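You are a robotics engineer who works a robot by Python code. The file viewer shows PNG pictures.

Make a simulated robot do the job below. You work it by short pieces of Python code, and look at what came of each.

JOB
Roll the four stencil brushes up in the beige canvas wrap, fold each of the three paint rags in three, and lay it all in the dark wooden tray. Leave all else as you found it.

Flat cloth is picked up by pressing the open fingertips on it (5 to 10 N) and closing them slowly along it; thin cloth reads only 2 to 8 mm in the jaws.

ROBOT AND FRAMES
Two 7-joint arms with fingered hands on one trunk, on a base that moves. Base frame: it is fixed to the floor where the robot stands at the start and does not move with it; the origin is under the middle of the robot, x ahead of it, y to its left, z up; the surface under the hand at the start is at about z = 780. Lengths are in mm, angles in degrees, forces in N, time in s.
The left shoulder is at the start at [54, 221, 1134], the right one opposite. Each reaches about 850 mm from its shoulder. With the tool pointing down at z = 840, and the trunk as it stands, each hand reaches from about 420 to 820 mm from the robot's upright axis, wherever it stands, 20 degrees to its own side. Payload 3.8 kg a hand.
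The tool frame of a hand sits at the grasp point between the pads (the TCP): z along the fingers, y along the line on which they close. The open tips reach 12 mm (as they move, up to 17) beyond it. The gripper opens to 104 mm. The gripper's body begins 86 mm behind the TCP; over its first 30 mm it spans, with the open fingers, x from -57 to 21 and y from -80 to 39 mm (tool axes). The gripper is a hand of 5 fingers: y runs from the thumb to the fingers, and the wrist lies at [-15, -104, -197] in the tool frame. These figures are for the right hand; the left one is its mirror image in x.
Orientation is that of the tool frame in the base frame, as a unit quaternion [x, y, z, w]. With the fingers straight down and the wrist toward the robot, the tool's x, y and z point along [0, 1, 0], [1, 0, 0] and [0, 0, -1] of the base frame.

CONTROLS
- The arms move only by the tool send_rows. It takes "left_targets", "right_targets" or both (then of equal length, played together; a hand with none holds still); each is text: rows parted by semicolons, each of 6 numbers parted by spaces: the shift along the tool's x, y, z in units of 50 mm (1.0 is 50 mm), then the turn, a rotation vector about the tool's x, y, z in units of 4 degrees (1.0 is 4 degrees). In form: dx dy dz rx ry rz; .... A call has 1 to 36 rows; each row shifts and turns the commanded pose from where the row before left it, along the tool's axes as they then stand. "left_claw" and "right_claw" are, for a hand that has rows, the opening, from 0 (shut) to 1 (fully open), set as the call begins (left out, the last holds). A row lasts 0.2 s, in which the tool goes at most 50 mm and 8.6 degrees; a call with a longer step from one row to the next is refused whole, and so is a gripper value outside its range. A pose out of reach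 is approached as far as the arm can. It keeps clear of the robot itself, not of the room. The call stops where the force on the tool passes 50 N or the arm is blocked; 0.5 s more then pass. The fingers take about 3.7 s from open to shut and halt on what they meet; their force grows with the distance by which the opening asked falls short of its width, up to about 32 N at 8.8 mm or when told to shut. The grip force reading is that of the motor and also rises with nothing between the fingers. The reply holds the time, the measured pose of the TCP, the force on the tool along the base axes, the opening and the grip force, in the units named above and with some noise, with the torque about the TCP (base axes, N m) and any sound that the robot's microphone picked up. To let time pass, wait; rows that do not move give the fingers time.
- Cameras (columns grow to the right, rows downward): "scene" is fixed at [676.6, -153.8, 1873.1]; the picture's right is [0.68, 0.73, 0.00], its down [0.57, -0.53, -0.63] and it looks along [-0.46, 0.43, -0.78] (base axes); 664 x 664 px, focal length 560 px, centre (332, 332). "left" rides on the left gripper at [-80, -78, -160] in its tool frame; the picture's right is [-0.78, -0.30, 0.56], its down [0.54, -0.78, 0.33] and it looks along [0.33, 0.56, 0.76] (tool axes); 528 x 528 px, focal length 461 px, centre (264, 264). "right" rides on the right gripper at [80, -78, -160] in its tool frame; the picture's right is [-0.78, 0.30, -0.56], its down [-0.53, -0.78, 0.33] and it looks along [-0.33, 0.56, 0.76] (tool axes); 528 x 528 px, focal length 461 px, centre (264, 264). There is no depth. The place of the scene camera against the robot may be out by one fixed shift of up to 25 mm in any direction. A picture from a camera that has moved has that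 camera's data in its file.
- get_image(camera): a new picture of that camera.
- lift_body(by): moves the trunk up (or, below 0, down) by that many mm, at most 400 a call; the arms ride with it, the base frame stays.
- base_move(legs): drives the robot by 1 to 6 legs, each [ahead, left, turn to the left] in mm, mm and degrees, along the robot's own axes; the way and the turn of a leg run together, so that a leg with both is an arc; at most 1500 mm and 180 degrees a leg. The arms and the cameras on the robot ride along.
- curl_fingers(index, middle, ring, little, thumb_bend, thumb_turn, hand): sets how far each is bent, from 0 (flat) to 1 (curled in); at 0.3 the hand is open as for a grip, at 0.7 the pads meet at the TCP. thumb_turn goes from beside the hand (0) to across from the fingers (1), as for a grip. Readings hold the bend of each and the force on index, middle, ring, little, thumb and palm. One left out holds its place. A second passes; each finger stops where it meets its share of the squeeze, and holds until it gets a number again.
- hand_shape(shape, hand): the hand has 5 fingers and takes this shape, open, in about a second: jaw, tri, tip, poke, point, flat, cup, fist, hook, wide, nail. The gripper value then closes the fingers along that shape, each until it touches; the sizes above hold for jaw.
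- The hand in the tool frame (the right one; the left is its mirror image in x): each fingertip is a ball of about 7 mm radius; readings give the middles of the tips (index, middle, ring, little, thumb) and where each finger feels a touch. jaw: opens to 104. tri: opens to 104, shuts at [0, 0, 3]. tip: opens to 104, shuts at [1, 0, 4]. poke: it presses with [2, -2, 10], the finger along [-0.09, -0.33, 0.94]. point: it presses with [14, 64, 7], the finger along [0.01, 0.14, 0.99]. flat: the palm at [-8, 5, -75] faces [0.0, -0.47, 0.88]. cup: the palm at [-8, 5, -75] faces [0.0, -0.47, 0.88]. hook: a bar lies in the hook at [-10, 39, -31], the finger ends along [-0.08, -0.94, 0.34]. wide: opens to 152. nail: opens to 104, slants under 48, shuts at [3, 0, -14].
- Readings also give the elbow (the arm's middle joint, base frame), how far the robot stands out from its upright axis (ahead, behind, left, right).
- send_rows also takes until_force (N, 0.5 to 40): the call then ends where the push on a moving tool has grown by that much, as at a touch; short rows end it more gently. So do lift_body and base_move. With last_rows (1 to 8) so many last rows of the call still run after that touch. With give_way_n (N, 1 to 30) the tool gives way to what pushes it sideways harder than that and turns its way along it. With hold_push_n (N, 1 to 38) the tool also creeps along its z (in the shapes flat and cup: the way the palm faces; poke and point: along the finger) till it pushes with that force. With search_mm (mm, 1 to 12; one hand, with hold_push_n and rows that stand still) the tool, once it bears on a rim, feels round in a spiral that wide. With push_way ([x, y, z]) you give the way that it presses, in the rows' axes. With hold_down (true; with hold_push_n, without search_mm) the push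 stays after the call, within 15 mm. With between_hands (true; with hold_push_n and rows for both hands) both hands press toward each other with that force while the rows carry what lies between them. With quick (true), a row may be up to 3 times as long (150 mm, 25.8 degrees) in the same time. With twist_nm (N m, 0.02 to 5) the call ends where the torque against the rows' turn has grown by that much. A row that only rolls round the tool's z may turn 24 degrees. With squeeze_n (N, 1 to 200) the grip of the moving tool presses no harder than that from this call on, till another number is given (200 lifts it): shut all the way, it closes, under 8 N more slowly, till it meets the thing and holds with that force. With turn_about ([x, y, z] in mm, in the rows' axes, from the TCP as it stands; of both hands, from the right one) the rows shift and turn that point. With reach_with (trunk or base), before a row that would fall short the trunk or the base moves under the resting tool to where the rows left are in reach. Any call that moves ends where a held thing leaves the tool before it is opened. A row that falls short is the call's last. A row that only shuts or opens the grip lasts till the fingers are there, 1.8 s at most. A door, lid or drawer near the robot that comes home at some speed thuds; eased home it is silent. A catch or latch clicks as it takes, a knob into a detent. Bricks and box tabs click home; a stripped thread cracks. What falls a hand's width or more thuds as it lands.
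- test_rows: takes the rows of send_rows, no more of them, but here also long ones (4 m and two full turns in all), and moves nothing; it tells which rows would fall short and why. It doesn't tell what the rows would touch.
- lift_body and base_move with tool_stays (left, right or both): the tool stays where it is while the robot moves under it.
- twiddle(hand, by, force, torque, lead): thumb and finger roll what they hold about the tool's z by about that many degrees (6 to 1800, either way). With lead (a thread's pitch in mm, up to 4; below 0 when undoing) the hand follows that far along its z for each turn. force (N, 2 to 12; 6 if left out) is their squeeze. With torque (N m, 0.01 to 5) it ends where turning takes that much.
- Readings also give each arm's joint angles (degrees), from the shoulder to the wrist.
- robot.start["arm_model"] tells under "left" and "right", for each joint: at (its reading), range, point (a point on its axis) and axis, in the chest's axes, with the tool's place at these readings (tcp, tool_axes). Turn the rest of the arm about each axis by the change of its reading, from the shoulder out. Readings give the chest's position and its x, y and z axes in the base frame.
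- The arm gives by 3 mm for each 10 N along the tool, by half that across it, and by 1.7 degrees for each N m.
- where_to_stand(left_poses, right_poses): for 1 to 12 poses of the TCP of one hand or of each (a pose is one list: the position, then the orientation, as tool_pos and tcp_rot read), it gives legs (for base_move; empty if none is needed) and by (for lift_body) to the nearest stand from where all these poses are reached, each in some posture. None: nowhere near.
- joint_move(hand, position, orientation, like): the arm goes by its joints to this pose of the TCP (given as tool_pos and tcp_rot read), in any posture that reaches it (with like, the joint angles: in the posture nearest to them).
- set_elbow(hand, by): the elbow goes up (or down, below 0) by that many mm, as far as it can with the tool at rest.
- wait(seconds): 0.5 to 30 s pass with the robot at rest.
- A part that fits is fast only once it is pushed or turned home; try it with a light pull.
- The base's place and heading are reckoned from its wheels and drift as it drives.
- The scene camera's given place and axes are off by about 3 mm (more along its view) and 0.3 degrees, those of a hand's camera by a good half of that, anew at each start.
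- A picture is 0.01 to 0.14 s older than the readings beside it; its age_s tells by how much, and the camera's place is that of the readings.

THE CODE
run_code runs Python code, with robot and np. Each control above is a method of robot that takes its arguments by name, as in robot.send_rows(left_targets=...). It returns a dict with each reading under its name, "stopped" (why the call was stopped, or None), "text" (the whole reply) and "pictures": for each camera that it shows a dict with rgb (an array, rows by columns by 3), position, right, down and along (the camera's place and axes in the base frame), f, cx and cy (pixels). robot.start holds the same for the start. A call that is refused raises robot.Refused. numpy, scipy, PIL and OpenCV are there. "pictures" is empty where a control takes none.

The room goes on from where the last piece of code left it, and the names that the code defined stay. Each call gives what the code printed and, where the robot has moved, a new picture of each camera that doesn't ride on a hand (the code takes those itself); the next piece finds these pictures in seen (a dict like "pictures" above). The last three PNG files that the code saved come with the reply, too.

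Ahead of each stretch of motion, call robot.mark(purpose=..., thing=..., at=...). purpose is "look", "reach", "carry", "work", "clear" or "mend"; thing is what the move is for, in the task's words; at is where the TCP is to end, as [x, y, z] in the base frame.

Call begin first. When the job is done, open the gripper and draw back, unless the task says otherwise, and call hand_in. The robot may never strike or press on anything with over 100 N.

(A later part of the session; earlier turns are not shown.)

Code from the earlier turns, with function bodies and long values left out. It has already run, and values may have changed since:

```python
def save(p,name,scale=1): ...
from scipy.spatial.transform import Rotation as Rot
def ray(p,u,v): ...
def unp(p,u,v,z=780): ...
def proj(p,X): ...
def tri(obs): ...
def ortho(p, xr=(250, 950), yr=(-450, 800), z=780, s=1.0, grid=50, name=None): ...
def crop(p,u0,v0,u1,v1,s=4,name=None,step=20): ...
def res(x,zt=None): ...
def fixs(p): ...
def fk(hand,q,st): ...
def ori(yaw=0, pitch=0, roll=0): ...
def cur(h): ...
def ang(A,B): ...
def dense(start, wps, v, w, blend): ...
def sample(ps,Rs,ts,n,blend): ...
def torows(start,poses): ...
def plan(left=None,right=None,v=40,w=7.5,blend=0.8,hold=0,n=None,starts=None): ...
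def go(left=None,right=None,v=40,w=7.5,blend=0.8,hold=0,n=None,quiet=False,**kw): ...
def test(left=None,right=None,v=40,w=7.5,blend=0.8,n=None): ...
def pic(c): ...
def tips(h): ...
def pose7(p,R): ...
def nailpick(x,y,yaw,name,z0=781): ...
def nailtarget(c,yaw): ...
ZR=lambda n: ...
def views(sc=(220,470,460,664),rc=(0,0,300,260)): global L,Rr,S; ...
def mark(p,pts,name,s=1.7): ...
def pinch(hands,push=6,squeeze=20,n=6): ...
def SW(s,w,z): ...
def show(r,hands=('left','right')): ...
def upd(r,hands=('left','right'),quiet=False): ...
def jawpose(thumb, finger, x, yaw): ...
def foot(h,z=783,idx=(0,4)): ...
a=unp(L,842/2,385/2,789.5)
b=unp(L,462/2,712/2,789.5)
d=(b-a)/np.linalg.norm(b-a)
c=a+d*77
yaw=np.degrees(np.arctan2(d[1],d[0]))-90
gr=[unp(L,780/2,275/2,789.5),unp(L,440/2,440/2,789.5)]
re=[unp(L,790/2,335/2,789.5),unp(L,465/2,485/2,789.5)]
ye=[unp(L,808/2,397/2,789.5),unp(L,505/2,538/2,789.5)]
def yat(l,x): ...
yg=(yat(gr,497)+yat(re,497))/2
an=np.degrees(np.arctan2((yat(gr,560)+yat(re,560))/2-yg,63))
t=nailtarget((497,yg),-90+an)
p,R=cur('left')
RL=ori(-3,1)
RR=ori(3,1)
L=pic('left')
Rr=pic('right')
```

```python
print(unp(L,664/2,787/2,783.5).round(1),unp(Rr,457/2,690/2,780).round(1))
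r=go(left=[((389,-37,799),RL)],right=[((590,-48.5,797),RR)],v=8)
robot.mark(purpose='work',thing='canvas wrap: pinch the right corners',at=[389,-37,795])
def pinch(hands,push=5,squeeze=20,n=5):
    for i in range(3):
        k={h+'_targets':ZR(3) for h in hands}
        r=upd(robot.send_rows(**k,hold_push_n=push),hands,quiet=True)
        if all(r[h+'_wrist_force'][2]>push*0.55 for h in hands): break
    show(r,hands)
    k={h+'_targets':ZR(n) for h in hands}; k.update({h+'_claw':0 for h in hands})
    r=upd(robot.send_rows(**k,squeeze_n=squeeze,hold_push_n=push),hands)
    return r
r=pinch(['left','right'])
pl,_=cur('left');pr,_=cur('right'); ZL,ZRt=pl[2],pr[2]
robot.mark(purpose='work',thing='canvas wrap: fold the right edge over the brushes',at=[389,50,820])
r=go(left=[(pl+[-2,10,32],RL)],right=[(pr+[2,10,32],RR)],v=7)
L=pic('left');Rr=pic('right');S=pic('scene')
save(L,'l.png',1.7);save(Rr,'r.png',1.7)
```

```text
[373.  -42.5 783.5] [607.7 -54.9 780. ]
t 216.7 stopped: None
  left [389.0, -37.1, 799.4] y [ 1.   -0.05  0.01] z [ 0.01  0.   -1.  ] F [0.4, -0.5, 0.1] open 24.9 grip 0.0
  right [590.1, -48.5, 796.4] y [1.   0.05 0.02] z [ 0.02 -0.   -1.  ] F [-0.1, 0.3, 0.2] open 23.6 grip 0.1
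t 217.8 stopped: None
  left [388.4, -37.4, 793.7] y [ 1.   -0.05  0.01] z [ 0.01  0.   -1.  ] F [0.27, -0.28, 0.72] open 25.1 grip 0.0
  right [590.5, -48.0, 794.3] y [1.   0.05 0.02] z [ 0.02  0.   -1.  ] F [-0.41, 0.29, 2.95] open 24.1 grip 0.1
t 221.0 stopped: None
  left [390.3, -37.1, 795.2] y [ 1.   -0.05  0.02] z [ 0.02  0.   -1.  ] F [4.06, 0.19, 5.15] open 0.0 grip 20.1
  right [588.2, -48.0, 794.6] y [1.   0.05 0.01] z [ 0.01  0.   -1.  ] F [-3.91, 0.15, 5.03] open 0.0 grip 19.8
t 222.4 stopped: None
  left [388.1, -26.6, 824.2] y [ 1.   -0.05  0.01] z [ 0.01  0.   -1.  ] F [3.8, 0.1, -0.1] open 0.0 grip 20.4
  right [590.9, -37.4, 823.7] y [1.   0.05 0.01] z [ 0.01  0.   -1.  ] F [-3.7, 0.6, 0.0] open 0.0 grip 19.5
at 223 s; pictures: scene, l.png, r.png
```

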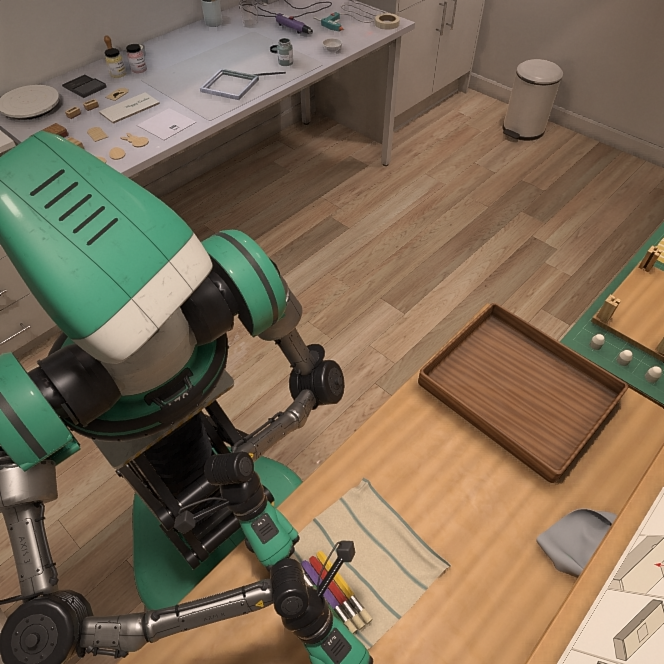

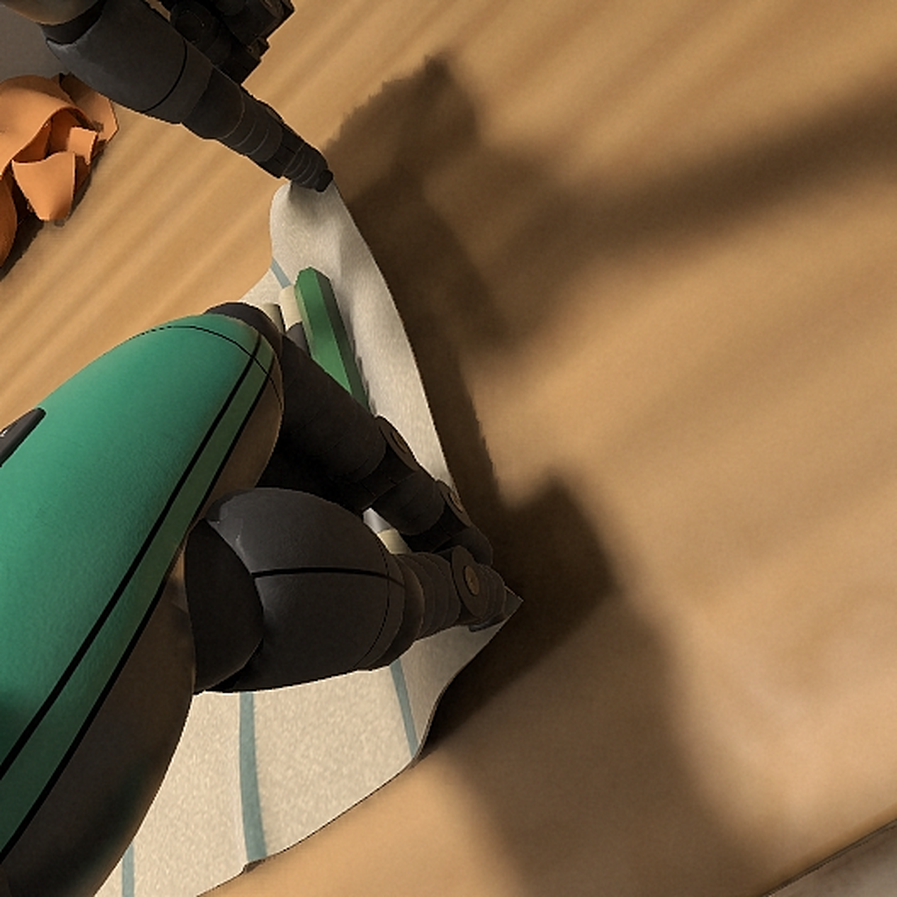

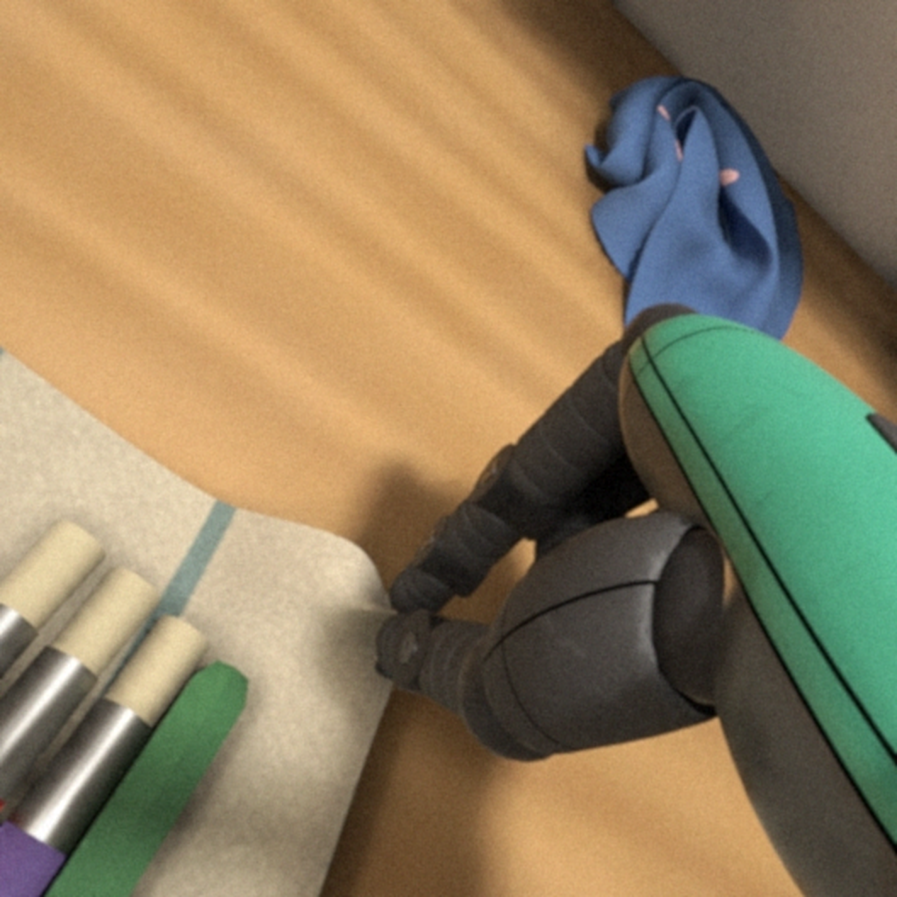

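```python
def rx(a): return Rot.from_euler('x',a,degrees=True).as_matrix()
def ry(a): return Rot.from_euler('y',a,degrees=True).as_matrix()
def rz(a): return Rot.from_euler('z',a,degrees=True).as_matrix()
wl=[((391,11,ZL+48),rx(-12)@RL),((392,46,ZL+42),rx(-28)@RL),((393,72,ZL+22),rx(-40)@RL)]
wr=[((590,0,ZRt+48),rx(-12)@RR),((591,35,ZRt+42),rx(-28)@RR),((592,62,ZRt+22),rx(-40)@RR)]
t=test(left=wl,right=wr,v=8)
if 'every row' in t['text']:
    r=go(left=wl,right=wr,v=8)
L=pic('left');Rr=pic('right');S=pic('scene')
save(L,'l.png',1.7);save(Rr,'r.png',1.7)
```

```text
every row is in reach
left fingertips at the last pose, as now bent (base frame): [[403.0, 67.0, 814.0], [390.0, 116.0, 856.0], [388.0, 133.0, 852.0], [387.0, 146.0, 848.0], [391.0, 70.0, 815.0]]
right fingertips at the last pose, as now bent (base frame): [[591.0, 61.0, 812.0], [590.0, 92.0, 868.0], [587.0, 84.0, 884.0], [587.0, 78.0, 894.0], [580.0, 58.0, 814.0]]
t 225.7 stopped: None
  left [392.2, 72.5, 817.3] y [ 1.   -0.03  0.05] z [ 0.02 -0.65 -0.76] F [1.9, -0.2, -0.1] open 0.0 grip 20.1
  right [592.5, 61.7, 816.6] y [ 1.    0.06 -0.02] z [ 0.02 -0.65 -0.76] F [-1.7, 0.4, 0.0] open 0.0 grip 19.5
at 226 s; pictures: scene, l.png, r.png
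```

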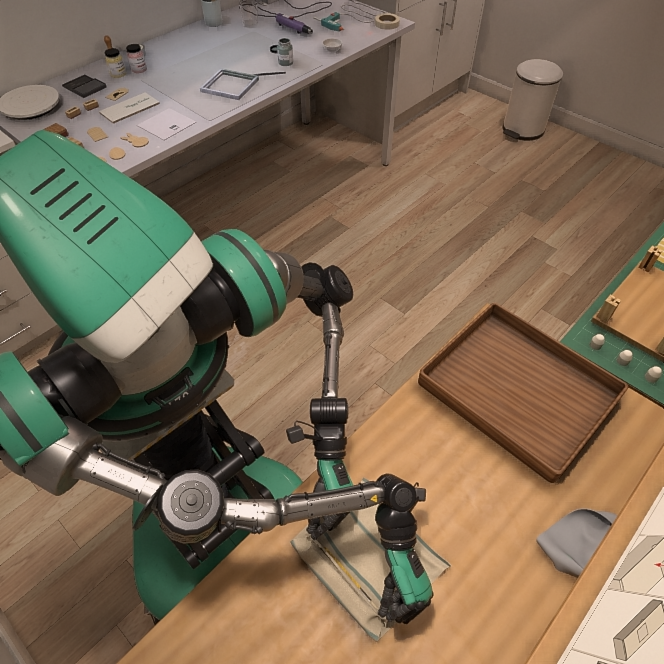

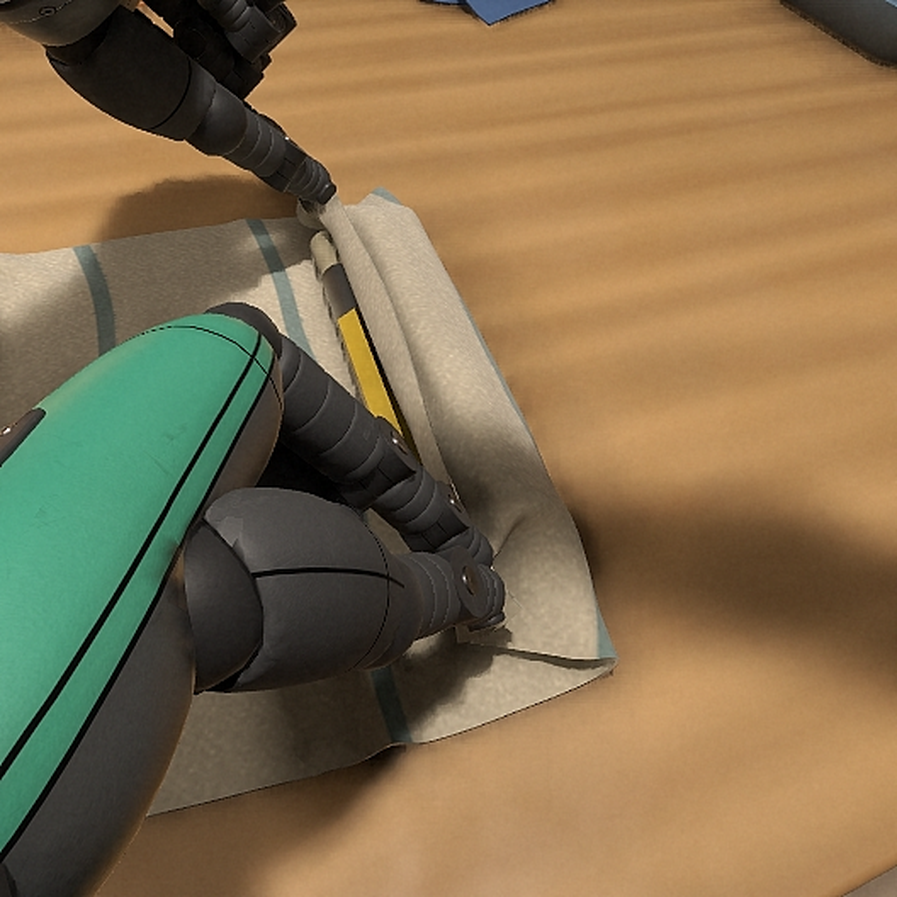

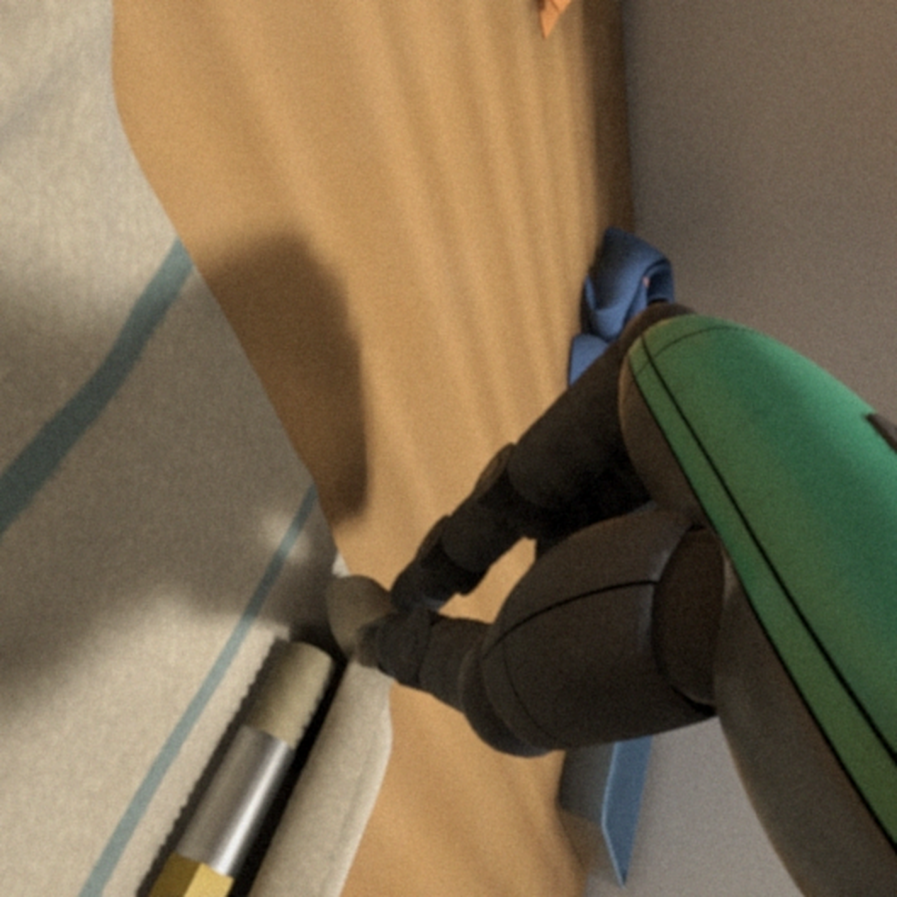

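```python
r=go(left=[((393,88,ZL+14),rx(-46)@RL)],right=[((593,78,ZRt+14),rx(-46)@RR)],v=5)
L0=pic('left');save(L0,'l0.png',1.5)
robot.mark(purpose='clear',thing='canvas wrap',at=[390,110,860])
pl,Rl=cur('left');pr,Rr_=cur('right')
r=go(left=[(pl+[-3,2,0],Rl)],right=[(pr+[3,2,0],Rr_)],n=2,hold=1,left_claw=0.2,right_claw=0.2,quiet=True)
r=go(left=[(pl+[-6,20,30],Rl,12),((420,170,880),ori(-25))],right=[(pr+[6,20,30],Rr_,12),((590,-30,890),ori(20))],v=25)
L=pic('left');Rr=pic('right');S=pic('scene')
save(Rr,'r.png',1.7); ortho(S,xr=(340,680),yr=(-60,280),z=795,s=2.8,name='o2.png',grid=25)
```

```text
t 226.6 stopped: None
  left [392.6, 79.5, 813.2] y [ 1.   -0.03  0.05] z [ 0.02 -0.68 -0.73] F [2.0, -0.7, 0.5] open 0.0 grip 19.9
  right [592.1, 66.0, 814.2] y [ 1.    0.06 -0.02] z [ 0.02 -0.67 -0.74] F [-1.3, 0.2, 0.0] open 0.0 grip 19.8
  !! right hand out of reach, approached as far as the arm can: row 2 (row 2: joint 2 at its end (1 is at the shoulder); short by 4.0 mm and 1.0 degrees)
t 228.5 stopped: None
  left [388.4, 87.3, 822.4] y [ 1.   -0.03  0.05] z [ 0.02 -0.68 -0.73] F [0.3, -0.2, -0.4] open 21.3 grip 0.0
  right [593.8, 68.0, 819.0] y [ 1.    0.06 -0.02] z [ 0.02 -0.67 -0.74] F [-0.1, 0.3, 0.0] open 22.9 grip 0.0
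  !! right hand out of reach, approached as far as the arm can: row 1 (row 1: joint 2 at its end (1 is at the shoulder); short by 6.0 mm and 0.0 degrees)
at 228 s; pictures: scene, l0.png, r.png, o2.png
```

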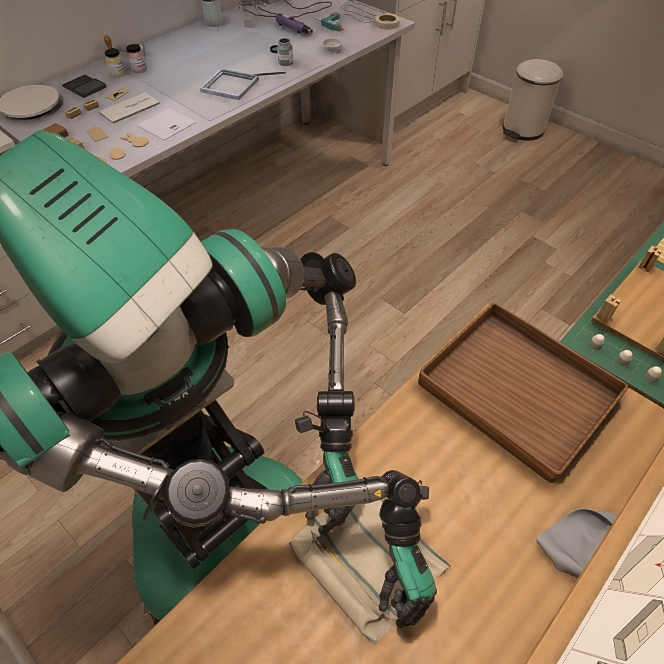

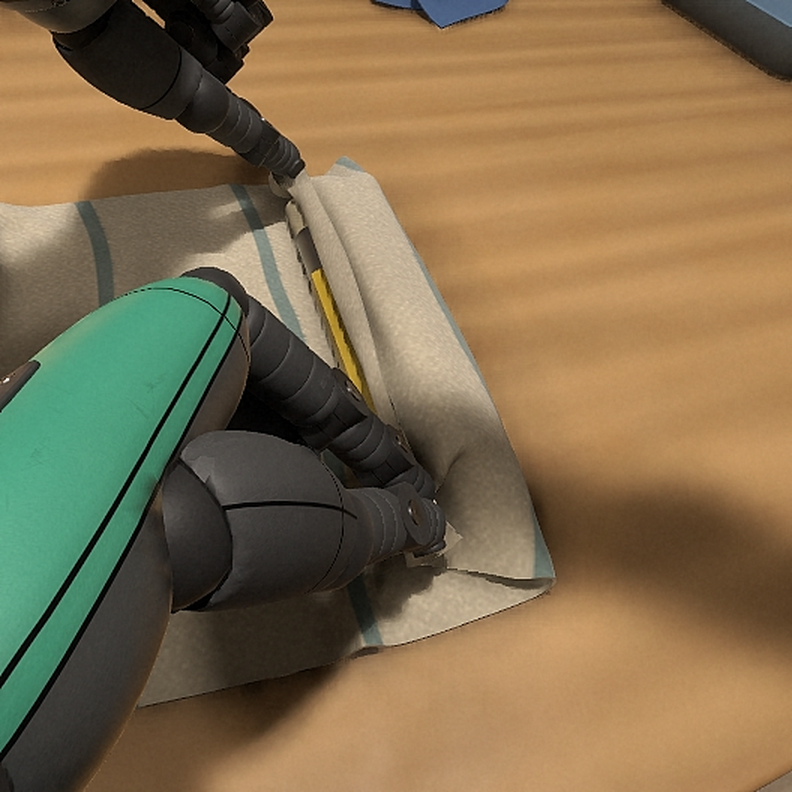

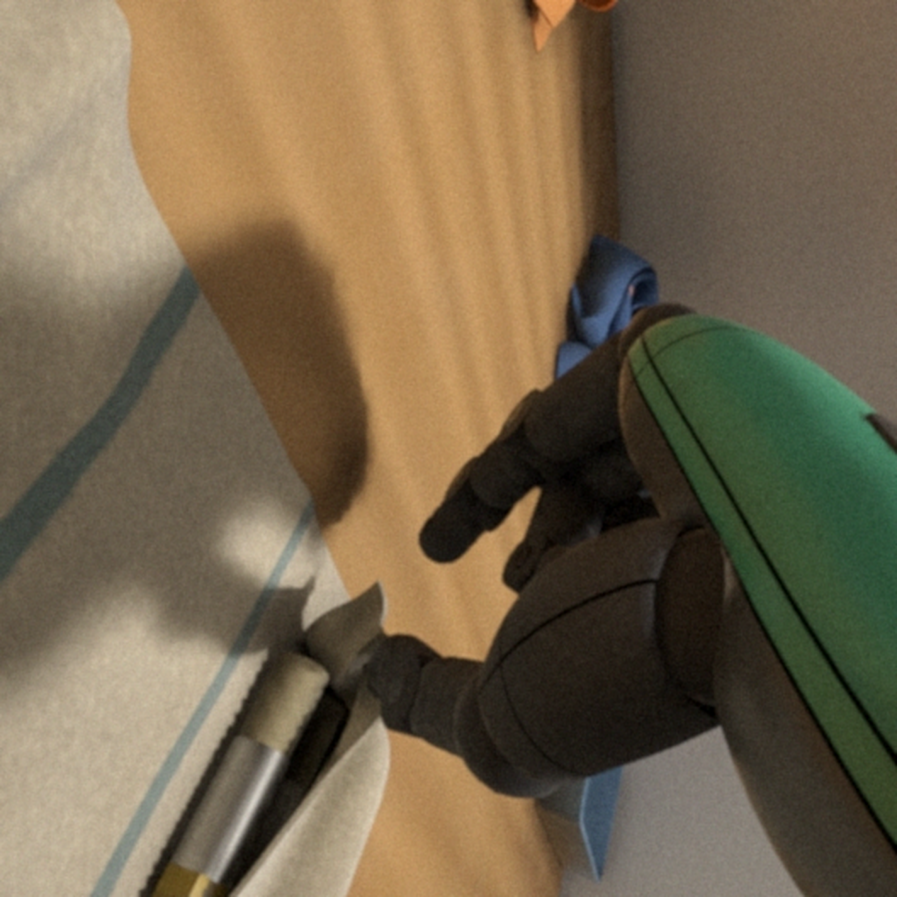

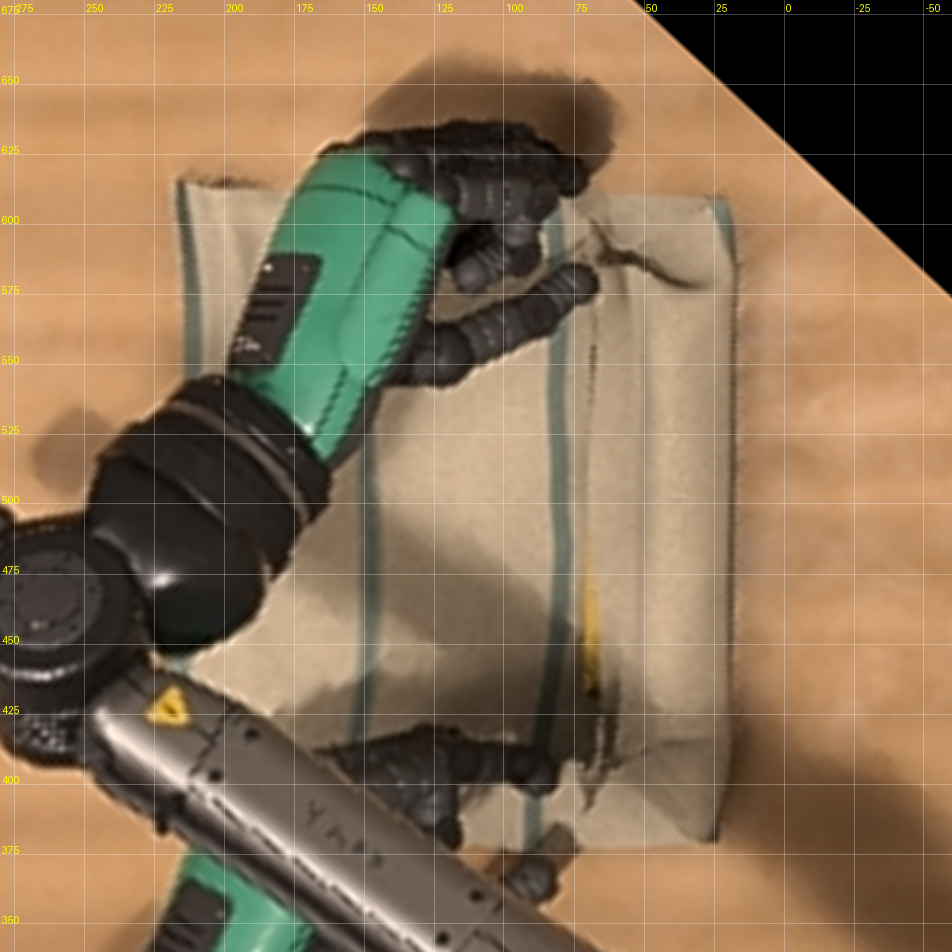

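```python
pl,Rl=cur('left');pr,Rr_=cur('right')
wl=[(pl+[-3,4,30],rx(-35)@RL,12),((400,170,880),ori(-10)),((470,260,890),ori(-45))]
wr=[(pr+[3,-2,30],rx(-32)@RR,12),((580,-20,890),ori(15)),((520,-70,880),ori(45))]
t=test(left=wl,right=wr,v=25)
if 'every row' in t['text']: r=go(left=wl,right=wr,v=25)
L=pic('left');Rr=pic('right');S=pic('scene')
save(Rr,'r.png',1.7); save(L,'l.png',1.7); ortho(S,xr=(340,680),yr=(-60,280),z=795,s=2.8,name='o2.png',grid=25)
```

```text
every row is in reach
left fingertips at the last pose, as now bent (base frame): [[483.0, 247.0, 887.0], [473.0, 269.0, 938.0], [483.0, 282.0, 946.0], [490.0, 292.0, 953.0], [456.0, 273.0, 888.0]]
right fingertips at the last pose, as now bent (base frame): [[533.0, -58.0, 876.0], [524.0, -78.0, 927.0], [533.0, -93.0, 935.0], [541.0, -102.0, 942.0], [507.0, -84.0, 877.0]]
t 231.3 stopped: None
  left [470.3, 259.6, 890.6] y [ 0.71 -0.71 -0.  ] z [-0.  0. -1.] F [0.8, -0.4, 0.2] open 21.3 grip 0.0
  right [520.3, -70.2, 879.3] y [0.7  0.71 0.01] z [ 0.    0.01 -1.  ] F [0.0, 0.3, 0.0] open 22.9 grip 0.1
at 231 s; pictures: scene, r.png, l.png, o2.png
```

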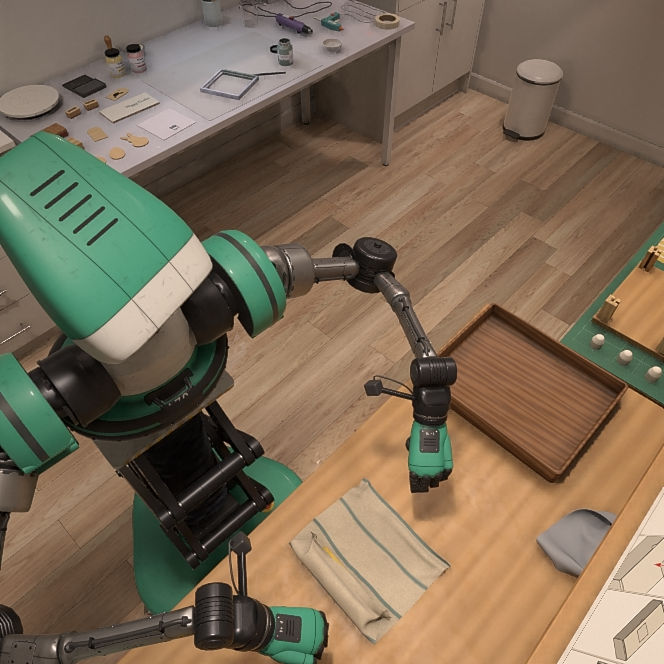

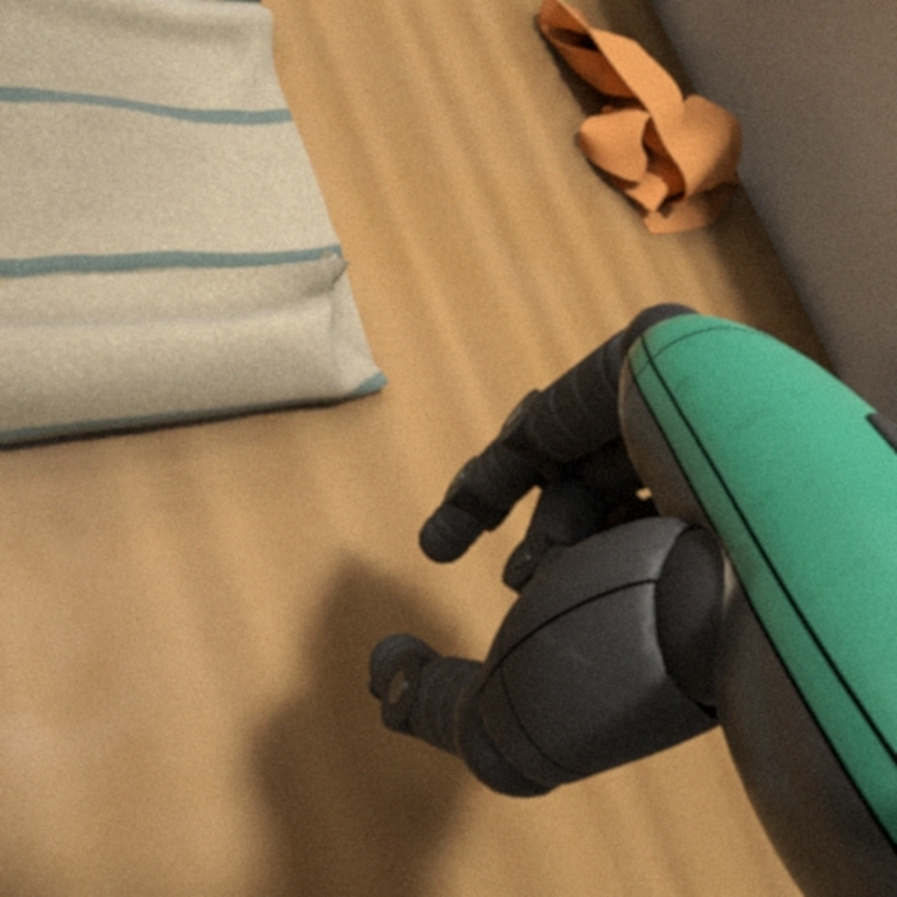

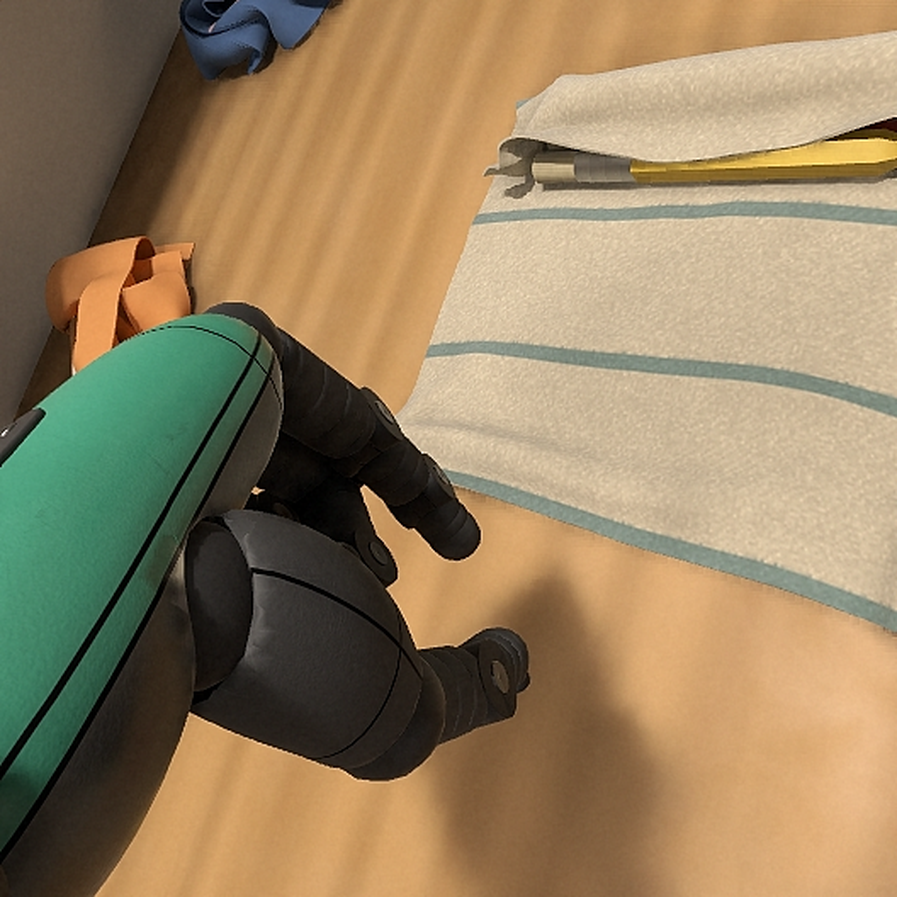

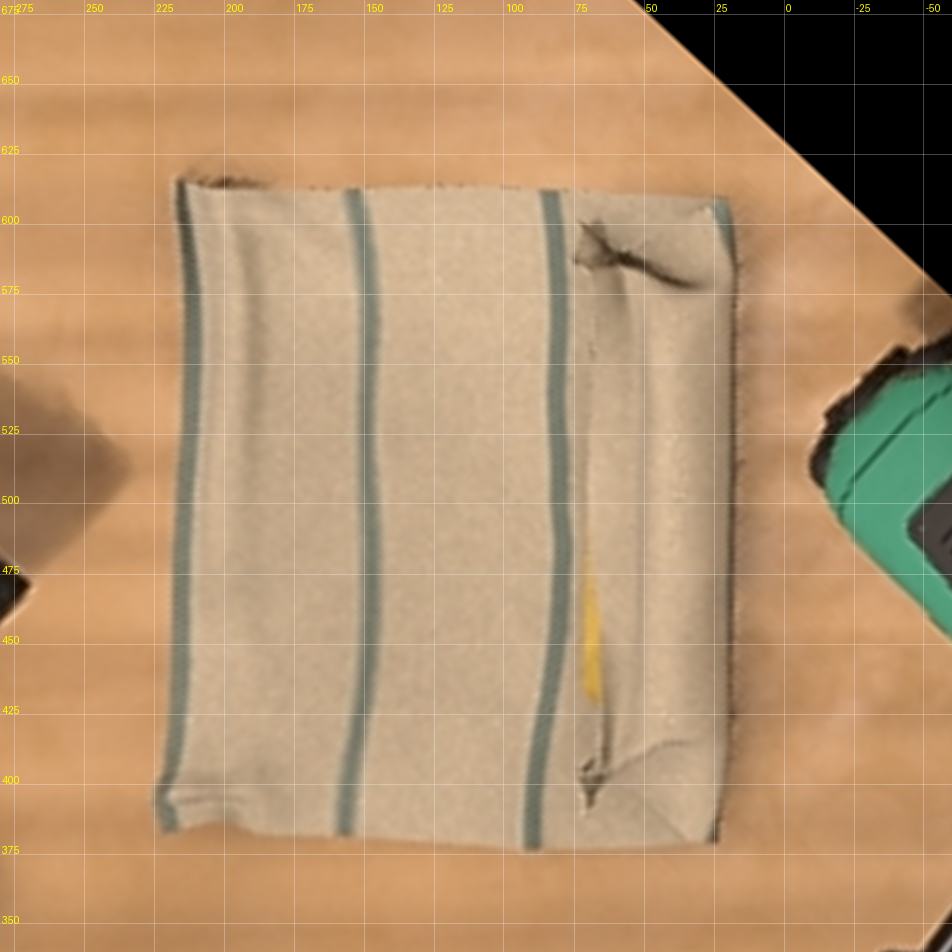

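```python
RL=ori(-90,1); RR=ori(12,1)
robot.mark(purpose='reach',thing='left corners of the canvas wrap',at=[604,214,800])
wl=[((590,225,865),ori(-85,1)),((604,215,826),RL,12)]
wr=[((420,100,875),ori(25)),((390,214,848),RR),((390,214,822),RR,12)]
t=test(left=wl,right=wr,v=30)
if 'every row' in t['text']: r=go(left=wl,right=wr,v=30,left_claw=0.23,right_claw=0.24)
L=pic('left');Rr=pic('right')
mark(L,foot('left',795),'l.png',2);mark(Rr,foot('right',783),'r.png',2)
crop(S,425,550,465,590,14,'s.png',step=5)
```

```text
every row is in reach
left fingertips at the last pose, as now bent (base frame): [[604.0, 198.0, 823.0], [613.0, 221.0, 873.0], [629.0, 224.0, 881.0], [641.0, 225.0, 888.0], [604.0, 235.0, 823.0]]
right fingertips at the last pose, as now bent (base frame): [[408.0, 217.0, 817.0], [388.0, 205.0, 868.0], [387.0, 188.0, 876.0], [389.0, 176.0, 883.0], [371.0, 210.0, 818.0]]
t 234.4 stopped: None
  left [604.0, 215.5, 825.9] y [ 0.01 -1.    0.02] z [-0.   -0.02 -1.  ] F [0.2, -0.3, 0.2] open 22.6 grip 0.1
  right [390.4, 213.8, 820.2] y [0.98 0.21 0.02] z [ 0.02  0.   -1.  ] F [-0.2, 0.3, 0.0] open 26.2 grip 0.1
at 234 s; pictures: scene, l.png, r.png, s.png
```

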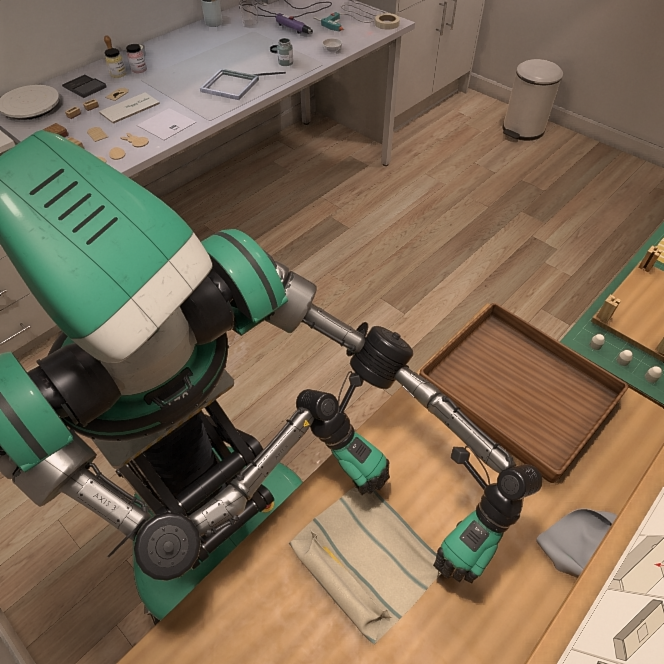

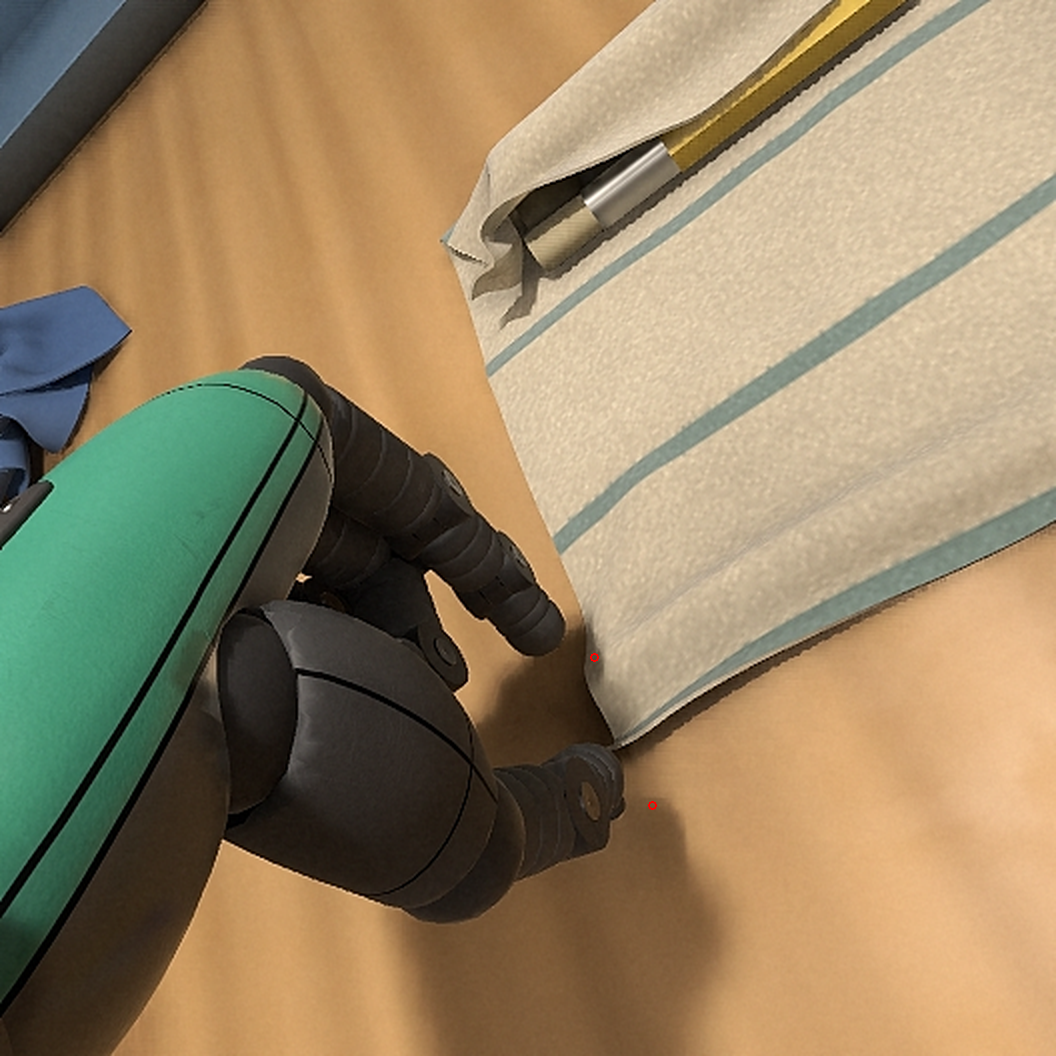

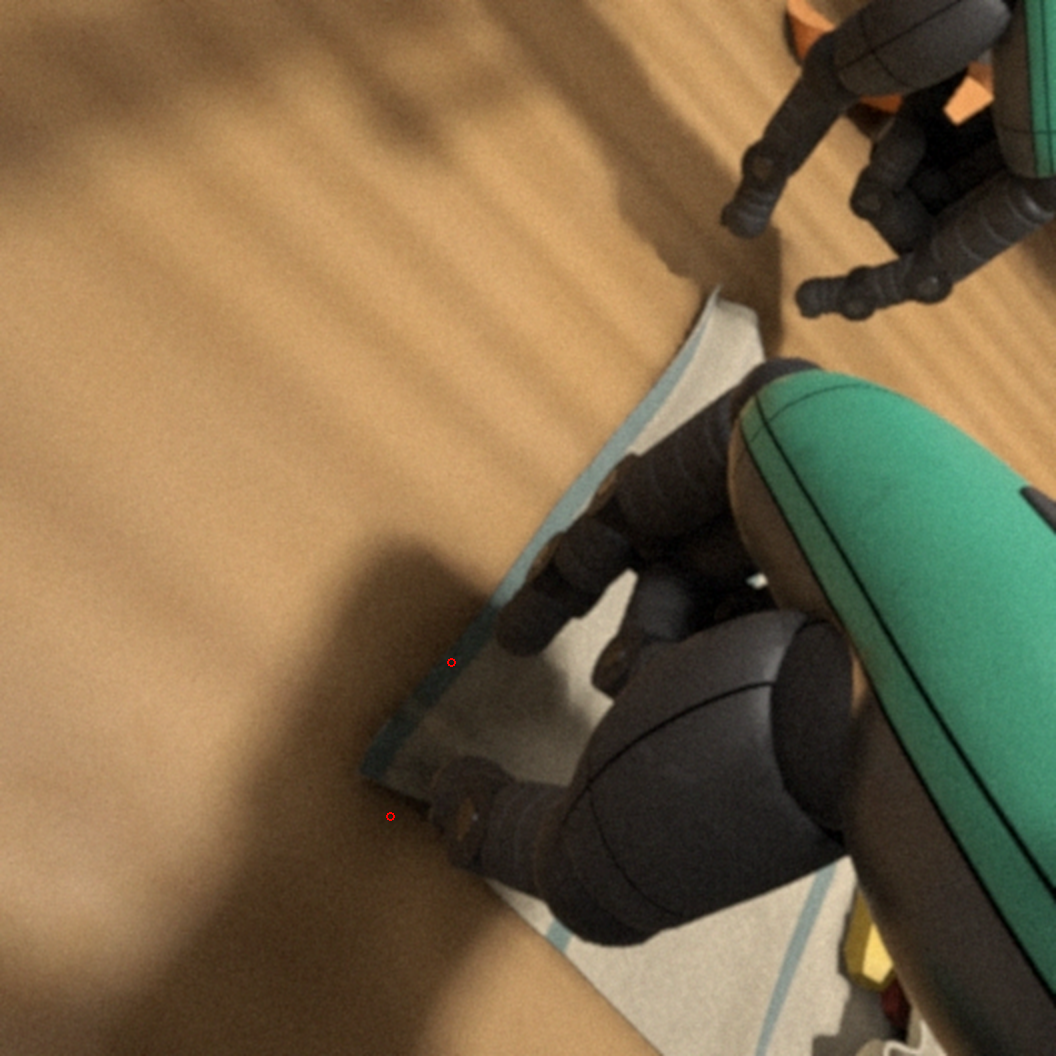

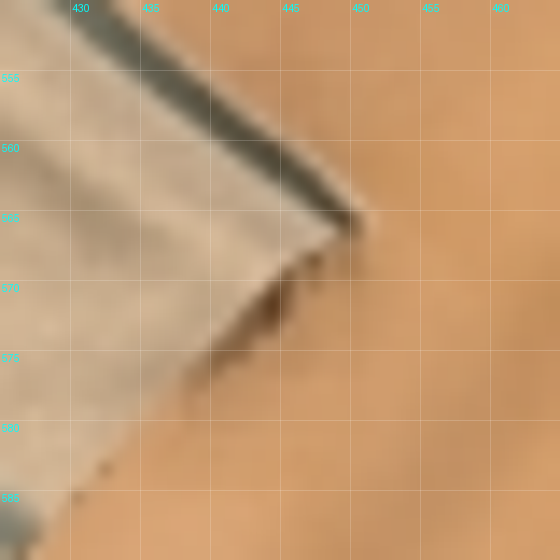

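```python
X,e=tri([(S,451,565.5),(L,614/2,749/2)]);print(X,e)
r=go(left=[((602.5,217,799),RL)],right=[((390,213,796),RR)],v=9,quiet=True)
r=go(right=[((390,213,786),RR)],v=2,until_force=3)
pr,_=cur('right');pl,_=cur('left')
robot.mark(purpose='work',thing='canvas wrap: wrap the long end over the bundle',at=[603,-35,810])
r=go(left=[(pl,RL)],right=[(pr+[0,0,-0.5],RR)],n=1,hold=5,left_claw=0,right_claw=0,squeeze_n=20)
ZL=797.;ZRt=pr[2]
r=go(left=[((602,200,ZL+42),RL)],right=[((390,195,ZRt+42),RR)],v=10)
L=pic('left');Rr=pic('right')
save(L,'l.png',1.5);save(Rr,'r.png',1.5)
```

```text
[612.97468192 218.34274789 787.99477228] [array([-1.6, -0.2]), array([-3.3,  5.1])]
t 237.2 stopped: stopped in row 6 (right hand): the force on the tool changed by as much as was asked; the commanded pose now lies on the row's line, as far along as the tool got
  right [390.6, 213.2, 792.1] y [0.98 0.21 0.02] z [ 0.02  0.   -1.  ] F [-0.5, 0.2, 2.8] open 23.8 grip 0.1
t 238.9 stopped: None
  left [602.8, 217.7, 799.0] y [-0.   -1.    0.02] z [-0.   -0.02 -1.  ] F [0.29, -0.16, 0.62] open 0.0 grip 19.9
  right [390.6, 213.6, 792.1] y [0.98 0.21 0.01] z [ 0.01  0.01 -1.  ] F [0.45, 0.33, 3.14] open 0.0 grip 20.4
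t 240.7 stopped: None
  left [601.8, 199.7, 839.2] y [-0.   -1.    0.02] z [-0.   -0.02 -1.  ] F [0.3, 0.1, 0.1] open 0.0 grip 19.8
  right [389.7, 194.1, 833.0] y [0.98 0.21 0.01] z [ 0.01 -0.   -1.  ] F [0.2, 0.4, 0.0] open 0.0 grip 19.9
at 241 s; pictures: scene, l.png, r.png
```

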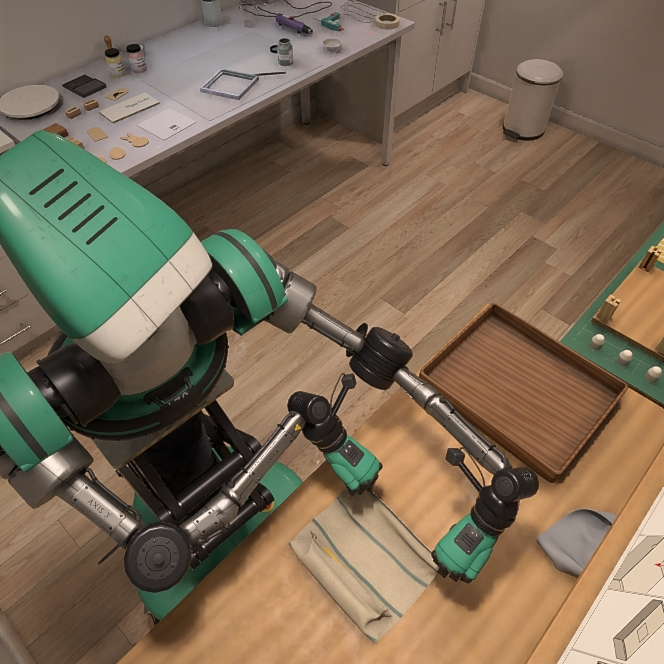

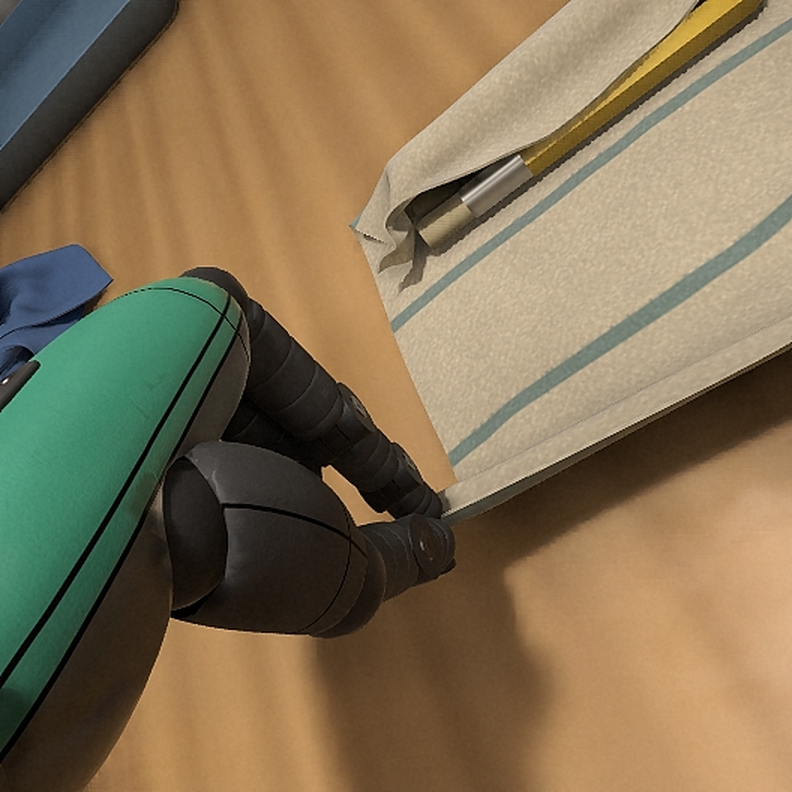

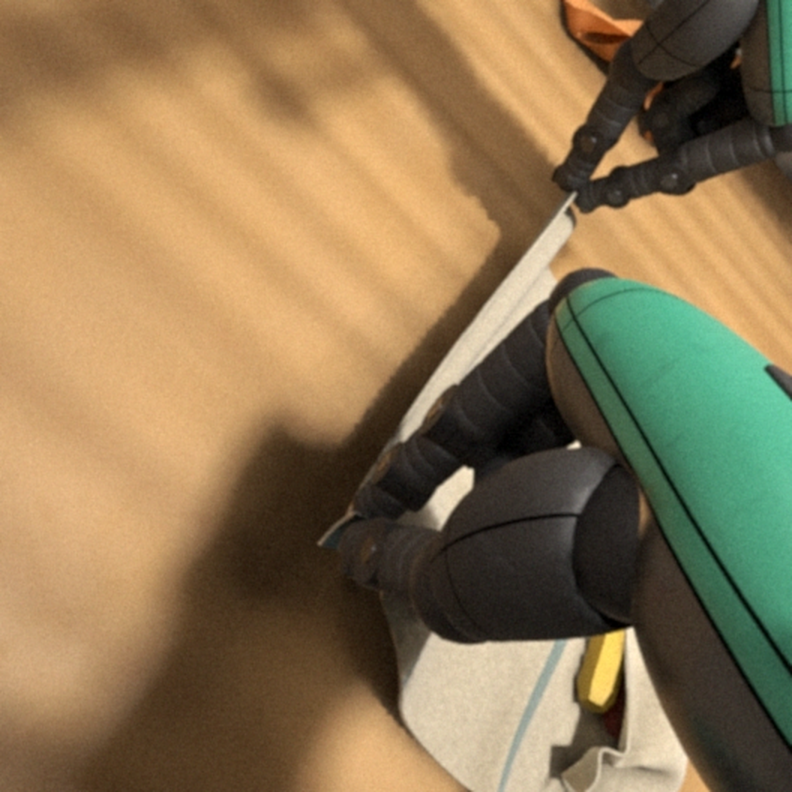

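```python
wl=[((602,140,ZL+95),ori(-88,-4)),((601,70,ZL+112),ori(-85,-10)),((600,10,ZL+82),ori(-80,-15)),((599,-35,ZL+38),ori(-76,-18)),((599,-54,ZL+20),ori(-74,-18))]
wr=[((390,137,ZRt+95),rx(6)@ori(12,1)),((388,69,ZRt+112),rx(12)@ori(14,1)),((387,10,ZRt+82),rx(20)@ori(16,1)),((386,-34,ZRt+38),rx(26)@ori(18,1)),((386,-52,ZRt+20),rx(28)@ori(18,1))]
t=test(left=wl,right=wr,v=16)
if 'every row' in t['text']: r=go(left=wl,right=wr,v=16)
L=pic('left');Rr=pic('right');S=pic('scene')
save(L,'l.png',1.5);save(Rr,'r.png',1.7); ortho(S,xr=(340,680),yr=(-100,200),z=795,s=2.8,name='o2.png',grid=25)
```

```text
every row is in reach
left fingertips at the last pose, as now bent (base frame): [[599.0, -57.0, 813.0], [613.0, -67.0, 875.0], [629.0, -63.0, 882.0], [640.0, -59.0, 887.0], [597.0, -47.0, 816.0]]
right fingertips at the last pose, as now bent (base frame): [[393.0, -46.0, 808.0], [386.0, -87.0, 859.0], [389.0, -105.0, 857.0], [392.0, -117.0, 855.0], [380.0, -51.0, 807.0]]
t 245.2 stopped: None
  left [600.5, -54.4, 817.7] y [ 0.27 -0.91 -0.31] z [-0.08  0.3  -0.95] F [0.1, -0.1, 0.3] open 0.0 grip 19.8
  right [386.0, -51.5, 811.0] y [0.95 0.26 0.16] z [ 0.02  0.48 -0.88] F [0.5, 0.4, 0.2] open 0.0 grip 19.9
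at 245 s; pictures: scene, l.png, r.png, o2.png
```

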